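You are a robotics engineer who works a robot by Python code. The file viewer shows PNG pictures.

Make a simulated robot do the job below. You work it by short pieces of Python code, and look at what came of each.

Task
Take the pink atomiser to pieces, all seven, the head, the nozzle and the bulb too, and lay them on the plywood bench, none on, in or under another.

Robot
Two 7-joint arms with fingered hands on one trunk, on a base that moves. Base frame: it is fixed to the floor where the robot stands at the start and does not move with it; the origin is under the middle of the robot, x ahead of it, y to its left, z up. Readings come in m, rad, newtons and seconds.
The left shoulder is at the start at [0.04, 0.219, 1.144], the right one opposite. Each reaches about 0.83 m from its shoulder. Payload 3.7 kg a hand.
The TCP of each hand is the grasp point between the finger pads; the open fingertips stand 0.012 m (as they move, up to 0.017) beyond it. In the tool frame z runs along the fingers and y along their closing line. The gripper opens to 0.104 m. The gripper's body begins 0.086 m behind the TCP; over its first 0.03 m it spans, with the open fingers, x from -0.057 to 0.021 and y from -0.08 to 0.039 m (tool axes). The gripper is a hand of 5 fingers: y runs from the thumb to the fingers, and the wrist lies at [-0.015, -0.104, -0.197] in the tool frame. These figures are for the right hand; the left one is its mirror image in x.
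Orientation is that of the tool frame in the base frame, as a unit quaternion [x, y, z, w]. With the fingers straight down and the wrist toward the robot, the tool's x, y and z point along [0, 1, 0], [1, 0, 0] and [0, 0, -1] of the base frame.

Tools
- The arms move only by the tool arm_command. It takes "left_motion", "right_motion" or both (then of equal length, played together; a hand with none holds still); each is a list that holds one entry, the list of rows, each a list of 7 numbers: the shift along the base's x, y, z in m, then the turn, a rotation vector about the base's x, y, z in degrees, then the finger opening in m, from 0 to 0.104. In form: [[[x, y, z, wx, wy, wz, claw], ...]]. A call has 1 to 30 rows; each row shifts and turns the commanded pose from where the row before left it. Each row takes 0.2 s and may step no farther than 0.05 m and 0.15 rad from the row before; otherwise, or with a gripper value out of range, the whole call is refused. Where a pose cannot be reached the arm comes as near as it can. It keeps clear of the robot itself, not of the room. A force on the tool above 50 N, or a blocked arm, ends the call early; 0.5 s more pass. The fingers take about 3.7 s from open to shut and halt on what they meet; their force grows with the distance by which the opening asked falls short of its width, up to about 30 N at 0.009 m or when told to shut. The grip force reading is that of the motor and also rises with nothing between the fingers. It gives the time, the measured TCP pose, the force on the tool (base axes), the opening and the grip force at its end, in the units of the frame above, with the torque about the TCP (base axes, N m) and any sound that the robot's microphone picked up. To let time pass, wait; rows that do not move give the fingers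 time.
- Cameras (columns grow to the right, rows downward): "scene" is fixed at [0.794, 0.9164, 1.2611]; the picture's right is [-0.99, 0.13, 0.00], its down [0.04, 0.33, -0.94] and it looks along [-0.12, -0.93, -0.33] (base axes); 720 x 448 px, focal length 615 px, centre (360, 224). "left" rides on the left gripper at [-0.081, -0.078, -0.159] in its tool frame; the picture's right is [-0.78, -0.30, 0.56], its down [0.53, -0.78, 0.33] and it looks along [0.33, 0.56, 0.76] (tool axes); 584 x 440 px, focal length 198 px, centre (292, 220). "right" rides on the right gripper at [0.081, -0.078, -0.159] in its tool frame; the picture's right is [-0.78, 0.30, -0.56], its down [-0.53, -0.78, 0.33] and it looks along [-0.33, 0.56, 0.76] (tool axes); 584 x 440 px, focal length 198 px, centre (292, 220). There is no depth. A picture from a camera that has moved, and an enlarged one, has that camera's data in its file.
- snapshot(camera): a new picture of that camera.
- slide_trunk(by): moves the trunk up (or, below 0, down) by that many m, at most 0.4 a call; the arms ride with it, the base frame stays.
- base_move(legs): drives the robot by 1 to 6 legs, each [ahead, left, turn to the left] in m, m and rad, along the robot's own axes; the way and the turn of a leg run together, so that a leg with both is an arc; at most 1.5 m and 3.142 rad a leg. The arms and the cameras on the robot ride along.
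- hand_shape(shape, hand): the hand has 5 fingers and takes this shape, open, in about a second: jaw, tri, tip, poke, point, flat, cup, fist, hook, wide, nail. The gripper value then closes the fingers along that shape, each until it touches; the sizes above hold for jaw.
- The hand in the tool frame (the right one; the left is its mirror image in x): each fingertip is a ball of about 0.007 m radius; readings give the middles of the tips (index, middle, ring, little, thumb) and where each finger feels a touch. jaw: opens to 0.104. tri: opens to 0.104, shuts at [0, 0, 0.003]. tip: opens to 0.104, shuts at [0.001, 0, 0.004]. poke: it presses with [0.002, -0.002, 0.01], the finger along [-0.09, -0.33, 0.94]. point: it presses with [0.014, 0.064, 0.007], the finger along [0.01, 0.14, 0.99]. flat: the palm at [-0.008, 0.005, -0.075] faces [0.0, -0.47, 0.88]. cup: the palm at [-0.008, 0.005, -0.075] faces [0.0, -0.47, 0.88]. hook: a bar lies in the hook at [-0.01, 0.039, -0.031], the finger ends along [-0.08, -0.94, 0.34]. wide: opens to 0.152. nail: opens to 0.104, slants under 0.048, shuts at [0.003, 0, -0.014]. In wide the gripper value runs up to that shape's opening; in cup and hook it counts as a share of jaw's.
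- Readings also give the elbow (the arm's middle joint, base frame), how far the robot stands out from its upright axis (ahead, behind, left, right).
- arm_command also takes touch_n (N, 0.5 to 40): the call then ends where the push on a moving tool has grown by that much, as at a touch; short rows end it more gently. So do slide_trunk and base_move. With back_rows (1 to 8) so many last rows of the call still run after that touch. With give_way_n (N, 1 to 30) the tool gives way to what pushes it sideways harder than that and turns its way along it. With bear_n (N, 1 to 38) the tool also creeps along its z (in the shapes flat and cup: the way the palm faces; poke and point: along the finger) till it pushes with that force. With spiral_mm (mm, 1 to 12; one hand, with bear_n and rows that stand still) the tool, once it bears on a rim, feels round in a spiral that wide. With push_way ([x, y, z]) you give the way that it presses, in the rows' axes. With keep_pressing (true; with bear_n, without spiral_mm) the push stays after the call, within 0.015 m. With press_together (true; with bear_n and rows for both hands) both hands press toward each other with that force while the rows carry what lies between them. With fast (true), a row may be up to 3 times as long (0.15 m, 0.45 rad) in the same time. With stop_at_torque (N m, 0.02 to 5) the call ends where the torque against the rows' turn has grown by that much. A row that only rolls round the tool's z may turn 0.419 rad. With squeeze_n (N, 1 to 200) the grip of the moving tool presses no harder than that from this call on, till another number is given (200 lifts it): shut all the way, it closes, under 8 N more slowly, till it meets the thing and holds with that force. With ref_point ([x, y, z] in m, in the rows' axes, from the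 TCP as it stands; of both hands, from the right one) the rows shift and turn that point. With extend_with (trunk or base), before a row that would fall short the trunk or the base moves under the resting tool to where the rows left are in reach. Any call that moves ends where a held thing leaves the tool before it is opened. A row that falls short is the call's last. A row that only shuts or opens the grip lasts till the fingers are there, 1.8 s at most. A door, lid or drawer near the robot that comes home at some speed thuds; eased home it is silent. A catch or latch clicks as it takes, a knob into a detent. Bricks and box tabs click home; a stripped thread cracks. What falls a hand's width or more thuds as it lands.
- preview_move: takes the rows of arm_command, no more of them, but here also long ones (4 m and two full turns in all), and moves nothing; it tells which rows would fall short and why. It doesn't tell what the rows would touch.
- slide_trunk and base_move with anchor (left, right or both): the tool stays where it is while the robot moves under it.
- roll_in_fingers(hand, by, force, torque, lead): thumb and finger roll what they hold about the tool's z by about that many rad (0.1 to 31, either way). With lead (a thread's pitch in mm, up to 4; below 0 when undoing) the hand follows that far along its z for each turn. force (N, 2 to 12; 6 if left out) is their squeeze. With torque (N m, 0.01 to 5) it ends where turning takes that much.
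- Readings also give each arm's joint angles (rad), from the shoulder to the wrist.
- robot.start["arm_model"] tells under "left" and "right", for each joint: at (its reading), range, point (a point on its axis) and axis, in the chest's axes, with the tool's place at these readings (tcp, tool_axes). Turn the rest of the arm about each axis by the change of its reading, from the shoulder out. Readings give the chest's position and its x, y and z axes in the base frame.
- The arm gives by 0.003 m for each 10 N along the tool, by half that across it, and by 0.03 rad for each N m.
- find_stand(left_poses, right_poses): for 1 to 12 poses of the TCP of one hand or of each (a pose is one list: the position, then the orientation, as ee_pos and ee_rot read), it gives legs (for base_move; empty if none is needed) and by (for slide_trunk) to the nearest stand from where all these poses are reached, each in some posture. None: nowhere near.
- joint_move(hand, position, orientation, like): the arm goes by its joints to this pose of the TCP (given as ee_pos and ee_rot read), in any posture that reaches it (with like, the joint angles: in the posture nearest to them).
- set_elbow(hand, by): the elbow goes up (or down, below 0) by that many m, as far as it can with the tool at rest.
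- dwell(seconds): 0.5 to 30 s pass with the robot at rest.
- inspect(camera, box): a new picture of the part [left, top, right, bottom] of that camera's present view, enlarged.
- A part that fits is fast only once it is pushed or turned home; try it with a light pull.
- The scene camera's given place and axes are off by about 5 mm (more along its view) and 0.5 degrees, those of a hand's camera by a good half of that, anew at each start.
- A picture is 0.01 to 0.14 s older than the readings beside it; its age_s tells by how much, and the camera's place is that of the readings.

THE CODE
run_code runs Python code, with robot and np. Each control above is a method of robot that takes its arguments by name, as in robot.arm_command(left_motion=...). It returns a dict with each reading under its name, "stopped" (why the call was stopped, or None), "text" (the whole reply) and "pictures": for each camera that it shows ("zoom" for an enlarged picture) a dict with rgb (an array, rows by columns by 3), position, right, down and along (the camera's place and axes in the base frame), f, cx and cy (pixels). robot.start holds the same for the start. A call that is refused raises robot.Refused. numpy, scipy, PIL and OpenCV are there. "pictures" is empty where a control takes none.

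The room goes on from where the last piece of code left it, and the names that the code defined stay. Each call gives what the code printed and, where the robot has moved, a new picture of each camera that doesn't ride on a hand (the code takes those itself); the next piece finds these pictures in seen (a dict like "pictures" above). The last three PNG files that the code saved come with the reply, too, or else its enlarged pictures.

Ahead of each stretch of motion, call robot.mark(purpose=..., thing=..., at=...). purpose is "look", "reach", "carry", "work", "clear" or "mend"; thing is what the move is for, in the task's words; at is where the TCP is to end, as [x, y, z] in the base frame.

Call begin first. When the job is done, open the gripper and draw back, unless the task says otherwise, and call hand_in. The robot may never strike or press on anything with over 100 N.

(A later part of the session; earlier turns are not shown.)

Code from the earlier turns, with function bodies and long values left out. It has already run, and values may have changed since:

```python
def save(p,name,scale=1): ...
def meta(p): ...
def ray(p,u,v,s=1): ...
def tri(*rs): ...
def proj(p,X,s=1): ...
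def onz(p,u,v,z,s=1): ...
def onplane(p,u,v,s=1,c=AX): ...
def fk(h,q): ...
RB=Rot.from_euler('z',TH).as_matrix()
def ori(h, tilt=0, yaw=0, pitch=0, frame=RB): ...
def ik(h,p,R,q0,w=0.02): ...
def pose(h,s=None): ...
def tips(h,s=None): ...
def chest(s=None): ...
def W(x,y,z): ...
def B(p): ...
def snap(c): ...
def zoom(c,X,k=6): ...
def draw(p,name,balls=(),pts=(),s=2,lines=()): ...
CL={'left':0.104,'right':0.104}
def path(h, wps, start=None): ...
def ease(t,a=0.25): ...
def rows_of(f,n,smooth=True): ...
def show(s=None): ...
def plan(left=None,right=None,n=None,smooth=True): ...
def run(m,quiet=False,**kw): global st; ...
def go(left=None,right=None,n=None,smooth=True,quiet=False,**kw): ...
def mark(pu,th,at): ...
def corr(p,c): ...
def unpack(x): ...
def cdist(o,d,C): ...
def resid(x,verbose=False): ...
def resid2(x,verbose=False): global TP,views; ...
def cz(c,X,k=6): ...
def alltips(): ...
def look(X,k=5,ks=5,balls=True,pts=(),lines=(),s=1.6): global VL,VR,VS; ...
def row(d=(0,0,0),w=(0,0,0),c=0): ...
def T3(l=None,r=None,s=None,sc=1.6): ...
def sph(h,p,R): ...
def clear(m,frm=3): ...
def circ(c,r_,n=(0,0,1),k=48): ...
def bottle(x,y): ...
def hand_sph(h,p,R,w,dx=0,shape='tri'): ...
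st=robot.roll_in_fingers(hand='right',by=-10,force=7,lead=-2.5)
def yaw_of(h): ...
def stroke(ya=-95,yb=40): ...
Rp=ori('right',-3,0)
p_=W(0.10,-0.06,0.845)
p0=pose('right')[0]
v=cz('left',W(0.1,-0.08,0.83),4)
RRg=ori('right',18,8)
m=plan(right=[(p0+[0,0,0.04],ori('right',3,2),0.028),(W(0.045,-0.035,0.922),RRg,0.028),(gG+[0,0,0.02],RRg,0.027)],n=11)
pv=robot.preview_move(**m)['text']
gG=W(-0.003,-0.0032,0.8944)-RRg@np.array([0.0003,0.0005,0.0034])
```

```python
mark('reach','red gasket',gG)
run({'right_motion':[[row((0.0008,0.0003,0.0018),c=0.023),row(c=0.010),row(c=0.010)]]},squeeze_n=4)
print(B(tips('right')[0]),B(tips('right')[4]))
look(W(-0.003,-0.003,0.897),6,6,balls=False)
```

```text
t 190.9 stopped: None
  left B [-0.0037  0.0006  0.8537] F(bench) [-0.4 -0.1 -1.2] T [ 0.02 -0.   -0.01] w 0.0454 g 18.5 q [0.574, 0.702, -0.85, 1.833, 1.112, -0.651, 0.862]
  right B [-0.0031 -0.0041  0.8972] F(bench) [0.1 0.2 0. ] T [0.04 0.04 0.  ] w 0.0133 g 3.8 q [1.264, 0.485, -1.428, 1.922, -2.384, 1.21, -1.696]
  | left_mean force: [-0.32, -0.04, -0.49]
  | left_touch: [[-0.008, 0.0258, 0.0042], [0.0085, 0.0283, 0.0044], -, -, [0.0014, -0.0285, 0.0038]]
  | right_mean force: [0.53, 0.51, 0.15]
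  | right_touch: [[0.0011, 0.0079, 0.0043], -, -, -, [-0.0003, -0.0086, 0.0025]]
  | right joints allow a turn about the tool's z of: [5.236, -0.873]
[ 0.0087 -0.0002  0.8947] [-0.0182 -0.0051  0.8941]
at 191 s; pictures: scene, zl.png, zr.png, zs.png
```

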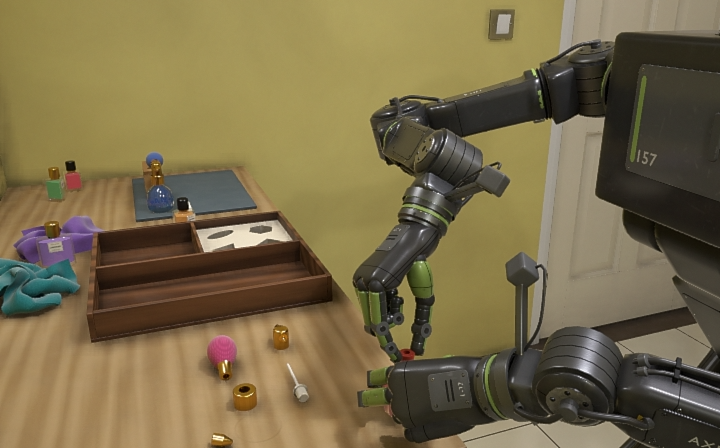

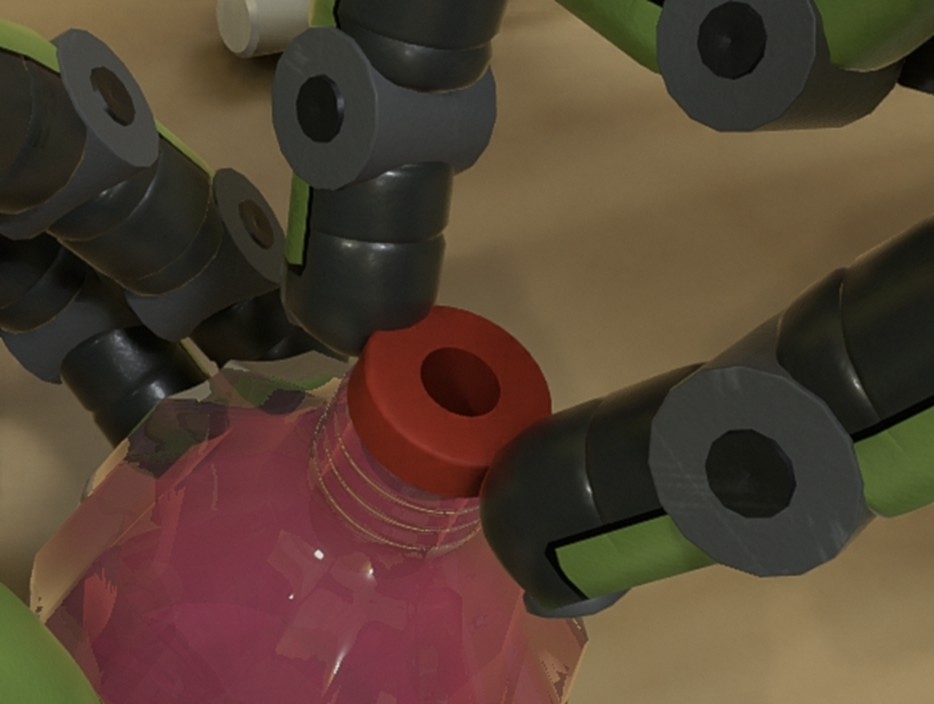

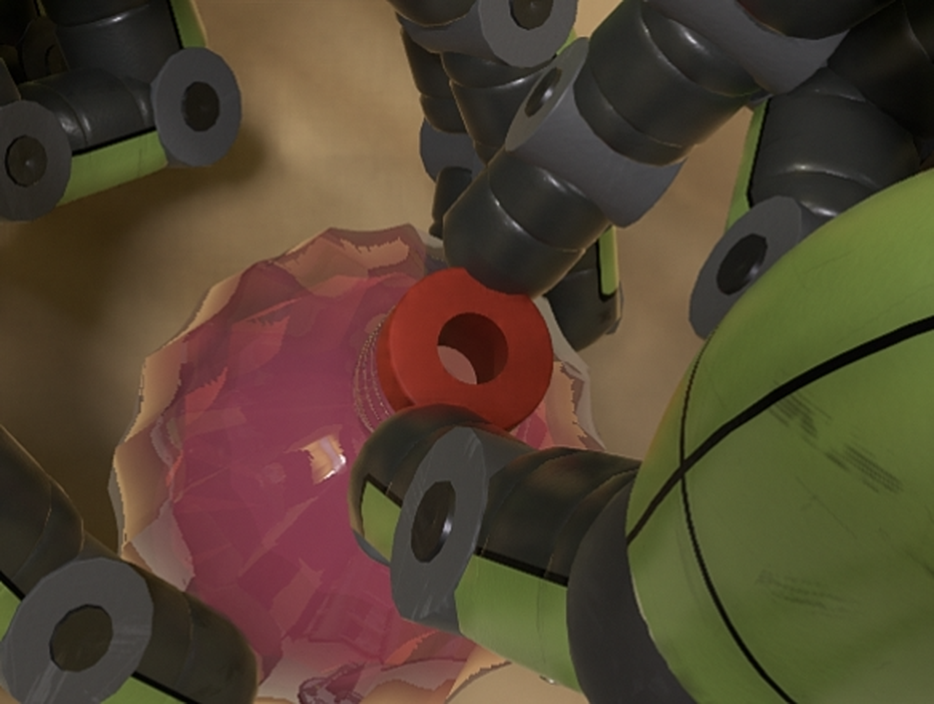

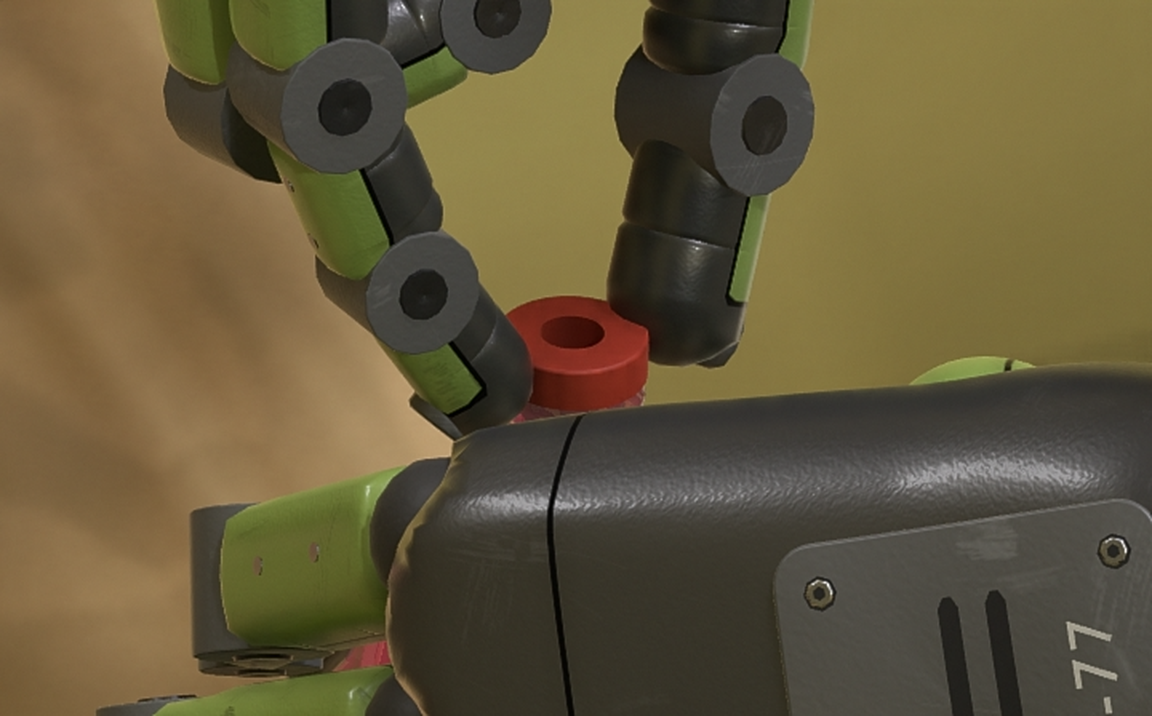

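```python
p0=pose('right')[0];p_=W(0.035,-0.115,0.840)
m=plan(right=[(p0+[0,0,0.016],None,None),(W(0.028,-0.095,0.885),None,None),(p_,None,None)],n=11)
pv=robot.preview_move(**m)['text'];print(pv)
if pv.startswith('every row'):
    mark('carry','red gasket',p_-[0,0,0.008])
    run(m)
    if st['stopped'] is None:
        run({'right_motion':[[row((0,0,-0.002),c=CL['right']) for _ in range(7)]]},touch_n=1.5)
look(pose('right')[0],5,6,balls=False)
```

```text
every row is in reach
right fingertips at the last pose, as now bent (base frame): [[0.738, 0.242, 0.837], [0.733, 0.211, 0.889], [0.736, 0.193, 0.891], [0.739, 0.181, 0.893], [0.713, 0.23, 0.838]]
t 193.8 stopped: None
  left B [-0.0036  0.0004  0.8537] F(bench) [-0.6  1.3 -0.8] T [-0.02  0.01 -0.03] w 0.0454 g 18.3 q [0.576, 0.702, -0.85, 1.831, 1.112, -0.653, 0.86]
  right B [ 0.037  -0.115   0.8409] F(bench) [ 0.2  0.4 -0.1] T [ 0.01  0.04 -0.02] w 0.015 g 4.0 q [1.164, 0.75, -1.438, 1.822, -2.318, 0.909, -1.958]
  | left_touch: [[-0.0084, 0.0254, 0.0041], [0.0089, 0.0281, 0.0034], -, -, [0.0014, -0.0274, 0.0043]]
  | right_touch: [[0.0008, 0.0089, 0.0037], -, -, -, [-0.0004, -0.0087, 0.0024]]
  | right joints allow a turn about the tool's z of: [5.585, -0.524]
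t 195.7 stopped: stopped in row 7 (right hand): the force on the tool changed by as much as was asked; the commanded pose now lies on the row's line, as far along as the tool got
  left B [-0.0036  0.0002  0.8537] F(bench) [-0.1  0.9 -0.9] T [-0.02 -0.01 -0.02] w 0.0454 g 18.2 q [0.576, 0.7, -0.85, 1.831, 1.114, -0.653, 0.86]
  right B [ 0.035  -0.1125  0.8328] F(bench) [-0.1 -0.5  1.2] T [ 0.01 -0.01 -0.05] w 0.0152 g 3.8 q [1.147, 0.744, -1.442, 1.813, -2.339, 0.897, -1.951]
  | left_touch: [[-0.0078, 0.0255, 0.0035], [0.01, 0.0275, 0.004], -, -, [0.0006, -0.0278, 0.0036]]
  | right_touch: [[0.0009, 0.0081, 0.0043], -, -, -, [-0.0005, -0.0091, 0.0023]]
  | right joints allow a turn about the tool's z of: [5.585, -0.524]
  | stopped in row 7 (right hand): the force on the tool changed by as much as was asked; the commanded pose now lies on the row's line, as far along as the tool got
at 196 s; pictures: scene, zl.png, zr.png, zs.png
```

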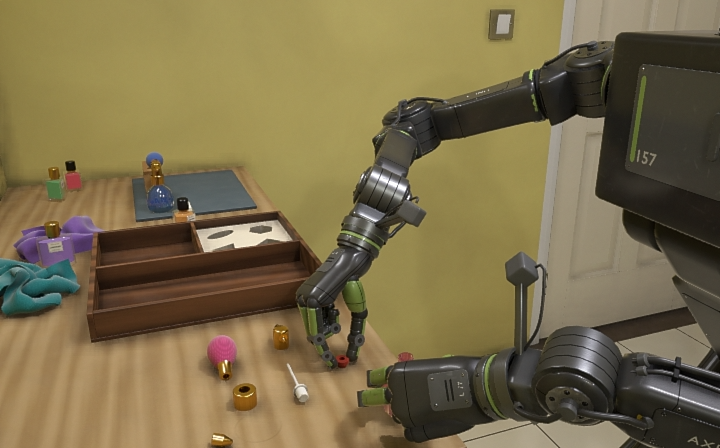

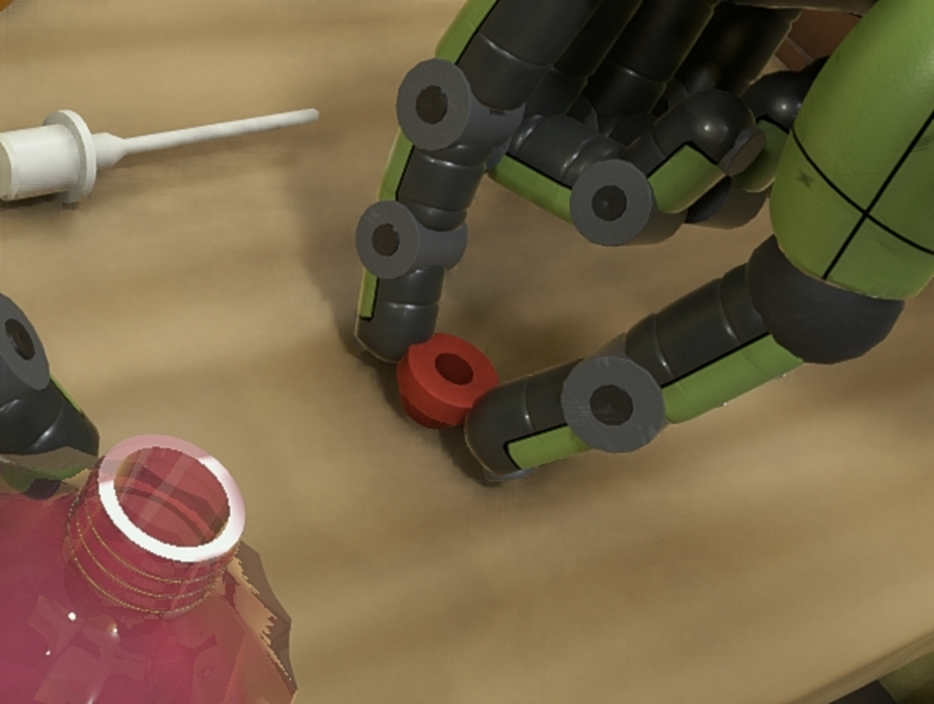

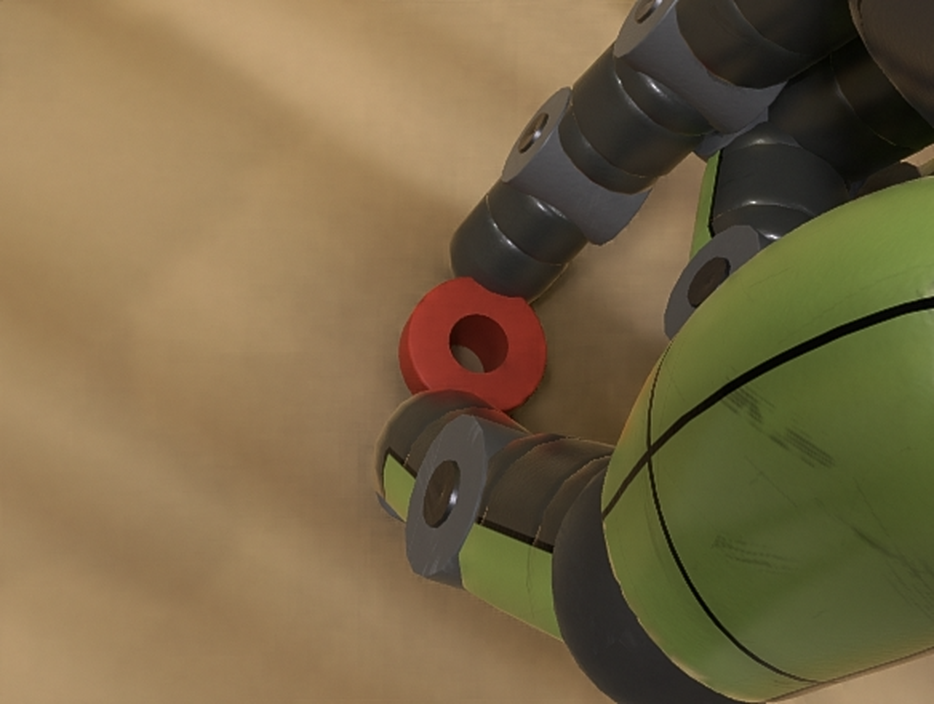

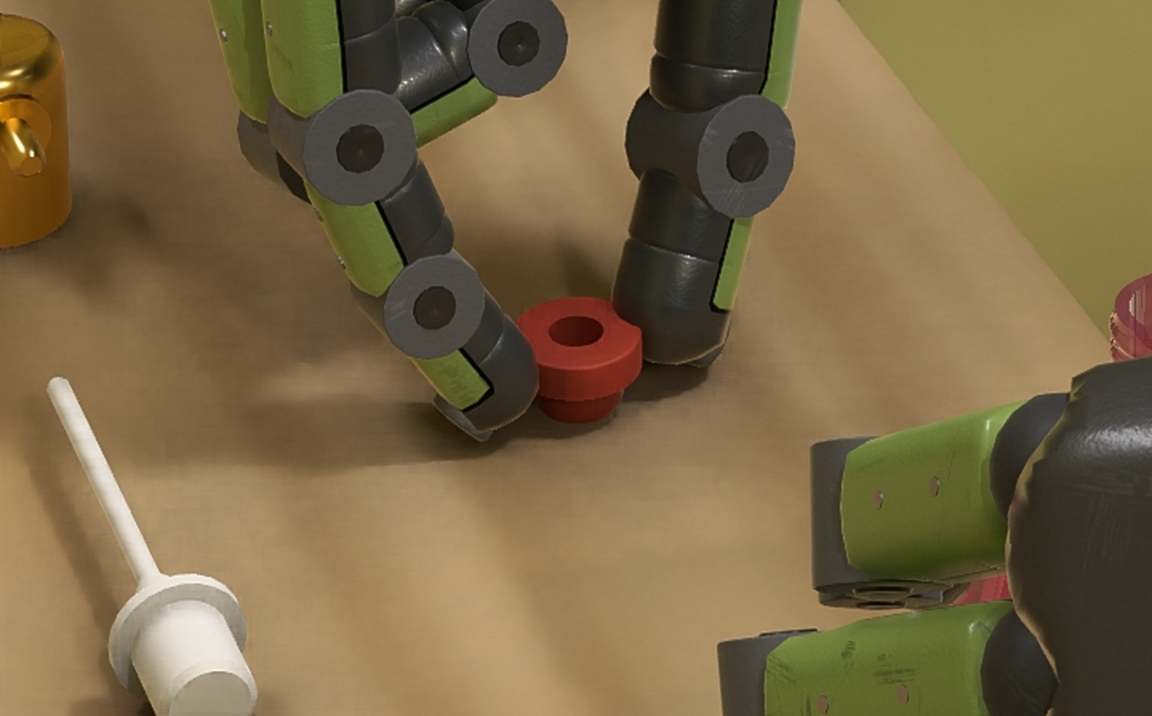

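```python
mark('clear','red gasket and bottle',pose('right')[0]+[0,0,0.05])
run({'right_motion':[[row(c=0.02),row(c=0.04)]],'left_motion':[[row(c=0.06),row(c=0.085)]]})
look(W(0.015,-0.06,0.84),2.2,3.5,balls=False)
```

```text
t 197.6 stopped: None
  left B [-0.0035  0.0003  0.8538] F(bench) [ 0.6 -0.6 -0.2] T [ 0.03  0.   -0.01] w 0.0843 g 0.1 q [0.576, 0.7, -0.85, 1.831, 1.112, -0.653, 0.862]
  right B [ 0.0358 -0.1158  0.8319] F(bench) [0.5 0.8 1.3] T [ 0.02 -0.01  0.  ] w 0.0413 g 0.1 q [1.148, 0.745, -1.442, 1.812, -2.335, 0.895, -1.955]
  | left_mean force: [-0.16, -0.12, -0.35]
  | right_mean force: [-0.2, 0.04, 0.51]
  | right_touch: [[-0.0051, 0.0298, 0.0112], -, -, -, -]
  | left joints allow a turn about the tool's z of: [0.175, -2.618]
  | right joints allow a turn about the tool's z of: [5.585, -0.524]
at 198 s; pictures: scene, zl.png, zr.png, zs.png
```

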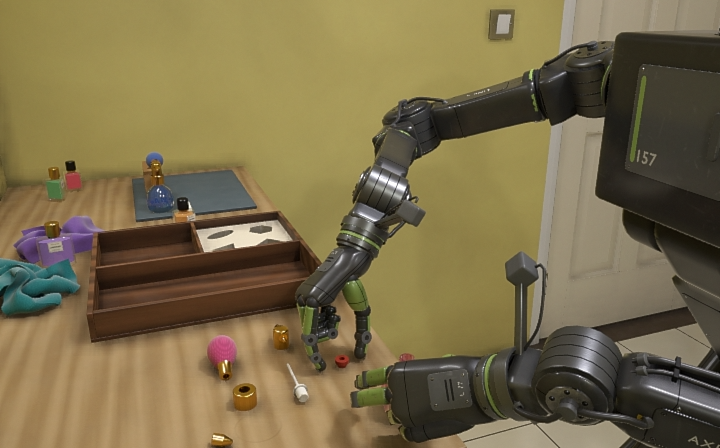

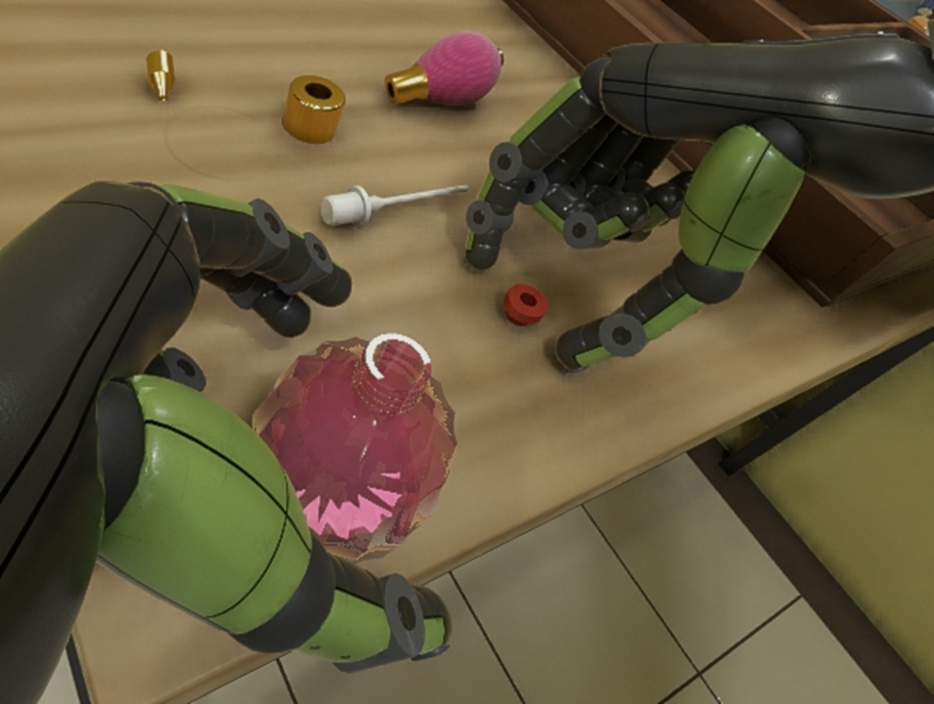

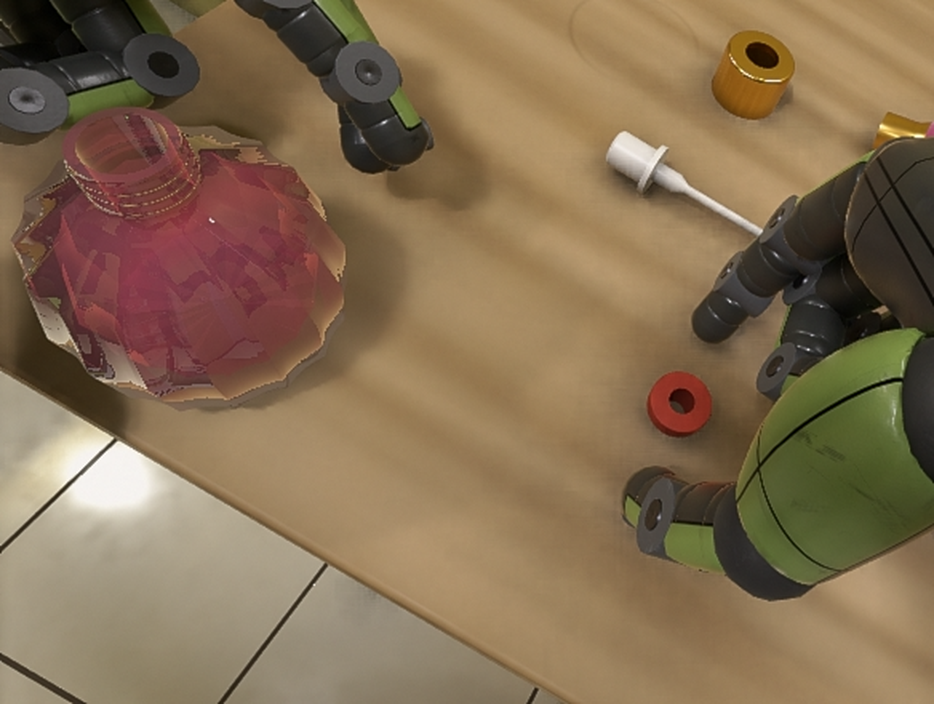

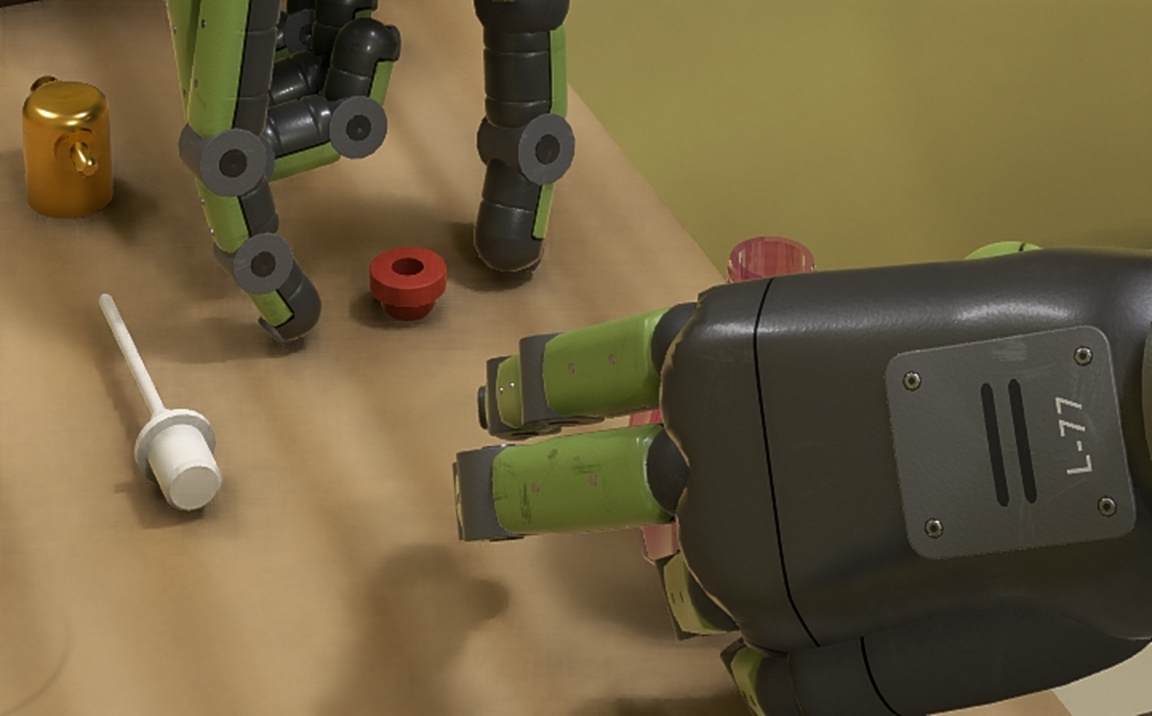

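```python
pl,Rl=pose('left');pr,Rr=pose('right')
eL=W(-0.05,0.19,0.99);eR=W(-0.04,-0.18,1.0)
m=plan(left=[(pl-0.08*Rl[:,2],None,0.095),(eL,None,0.104)],right=[(pr+[0,0,0.06],None,0.05),(eR,None,0.104)],n=11)
pv=robot.preview_move(**m)['text'];print(pv)
if pv.startswith('every row'):
    mark('clear','pieces of the pink atomiser',eR)
    run(m)
v=robot.inspect(camera='scene',box=[190,300,450,448])['pictures']['zoom'];save(v,'zs.png',1.8)
draw(cz('right',W(0.09,-0.07,0.83),2.2),'zr.png',s=1.8);draw(cz('left',W(0.08,-0.07,0.83),3),'zl.png',s=1.8)
```

```text
every row is in reach
left fingertips at the last pose, as now bent (base frame): [[0.626, 0.508, 0.994], [0.624, 0.519, 0.98], [0.566, 0.573, 1.004], [0.564, 0.585, 0.999], [0.526, 0.509, 0.987]]
right fingertips at the last pose, as now bent (base frame): [[0.694, 0.167, 0.997], [0.673, 0.132, 1.042], [0.676, 0.115, 1.046], [0.681, 0.102, 1.049], [0.641, 0.146, 0.998]]
t 200.7 stopped: None
  left B [-0.0493  0.1908  0.9904] F(bench) [ 0.2 -0.6  0.4] T [0.03 0.01 0.  ] w 0.1009 g 0.0 q [0.426, 1.342, -0.442, 1.993, 1.991, -0.74, 0.408]
  right B [-0.0396 -0.1785  1.0014] F(bench) [ 0.6 -0.   0.1] T [-0.03 -0.03  0.  ] w 0.1038 g 0.1 q [1.419, 1.075, -1.248, 2.201, -1.913, 1.173, -2.019]
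  | left joints allow a turn about the tool's z of: [2.967, -3.142]
  | right joints allow a turn about the tool's z of: [5.585, -0.524]
at 201 s; pictures: scene, zs.png, zr.png, zl.png
```

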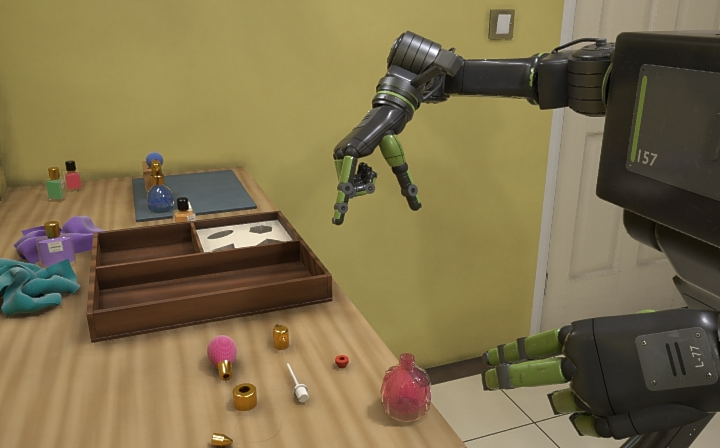

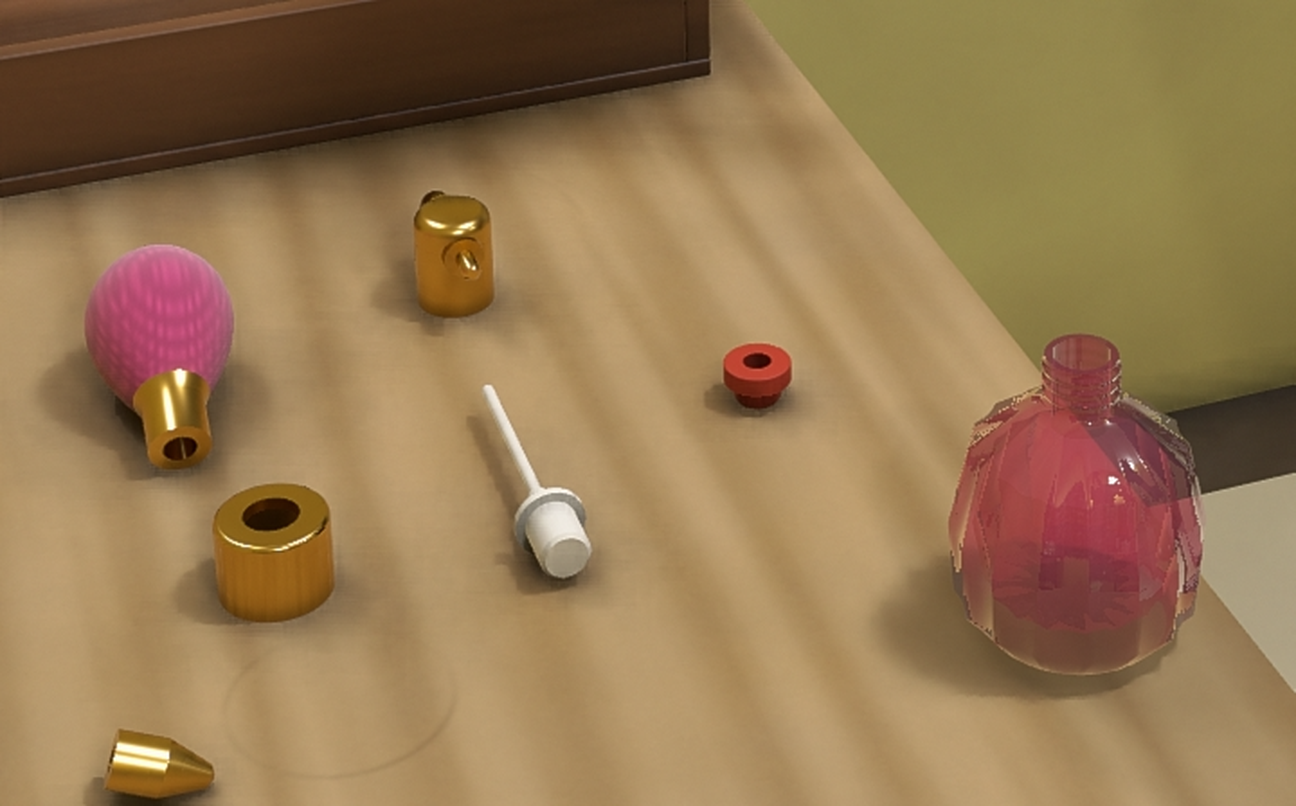

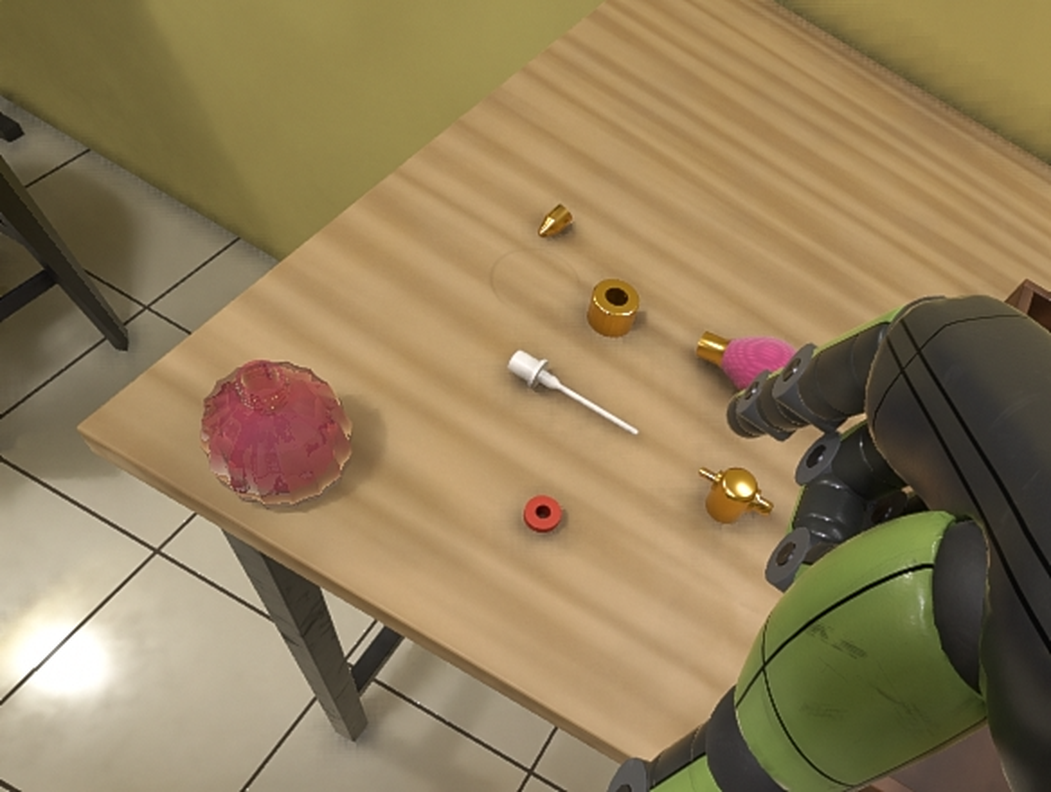

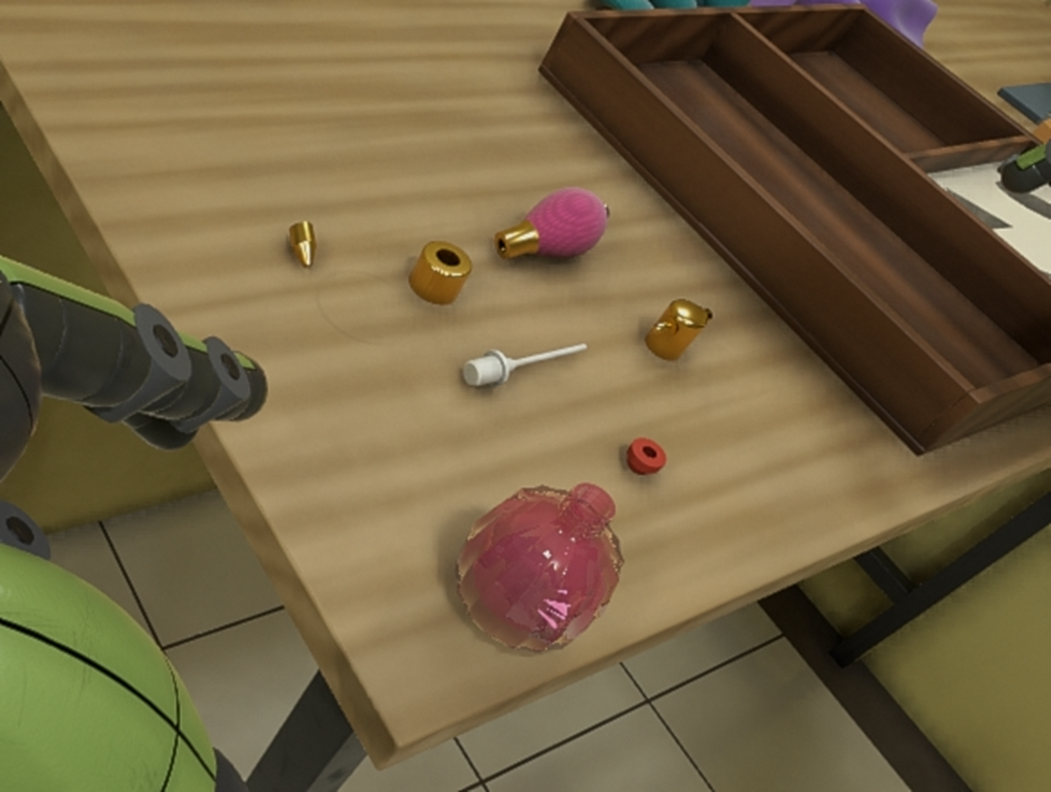

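Request:
hand_in()

```text
Handed in.
```

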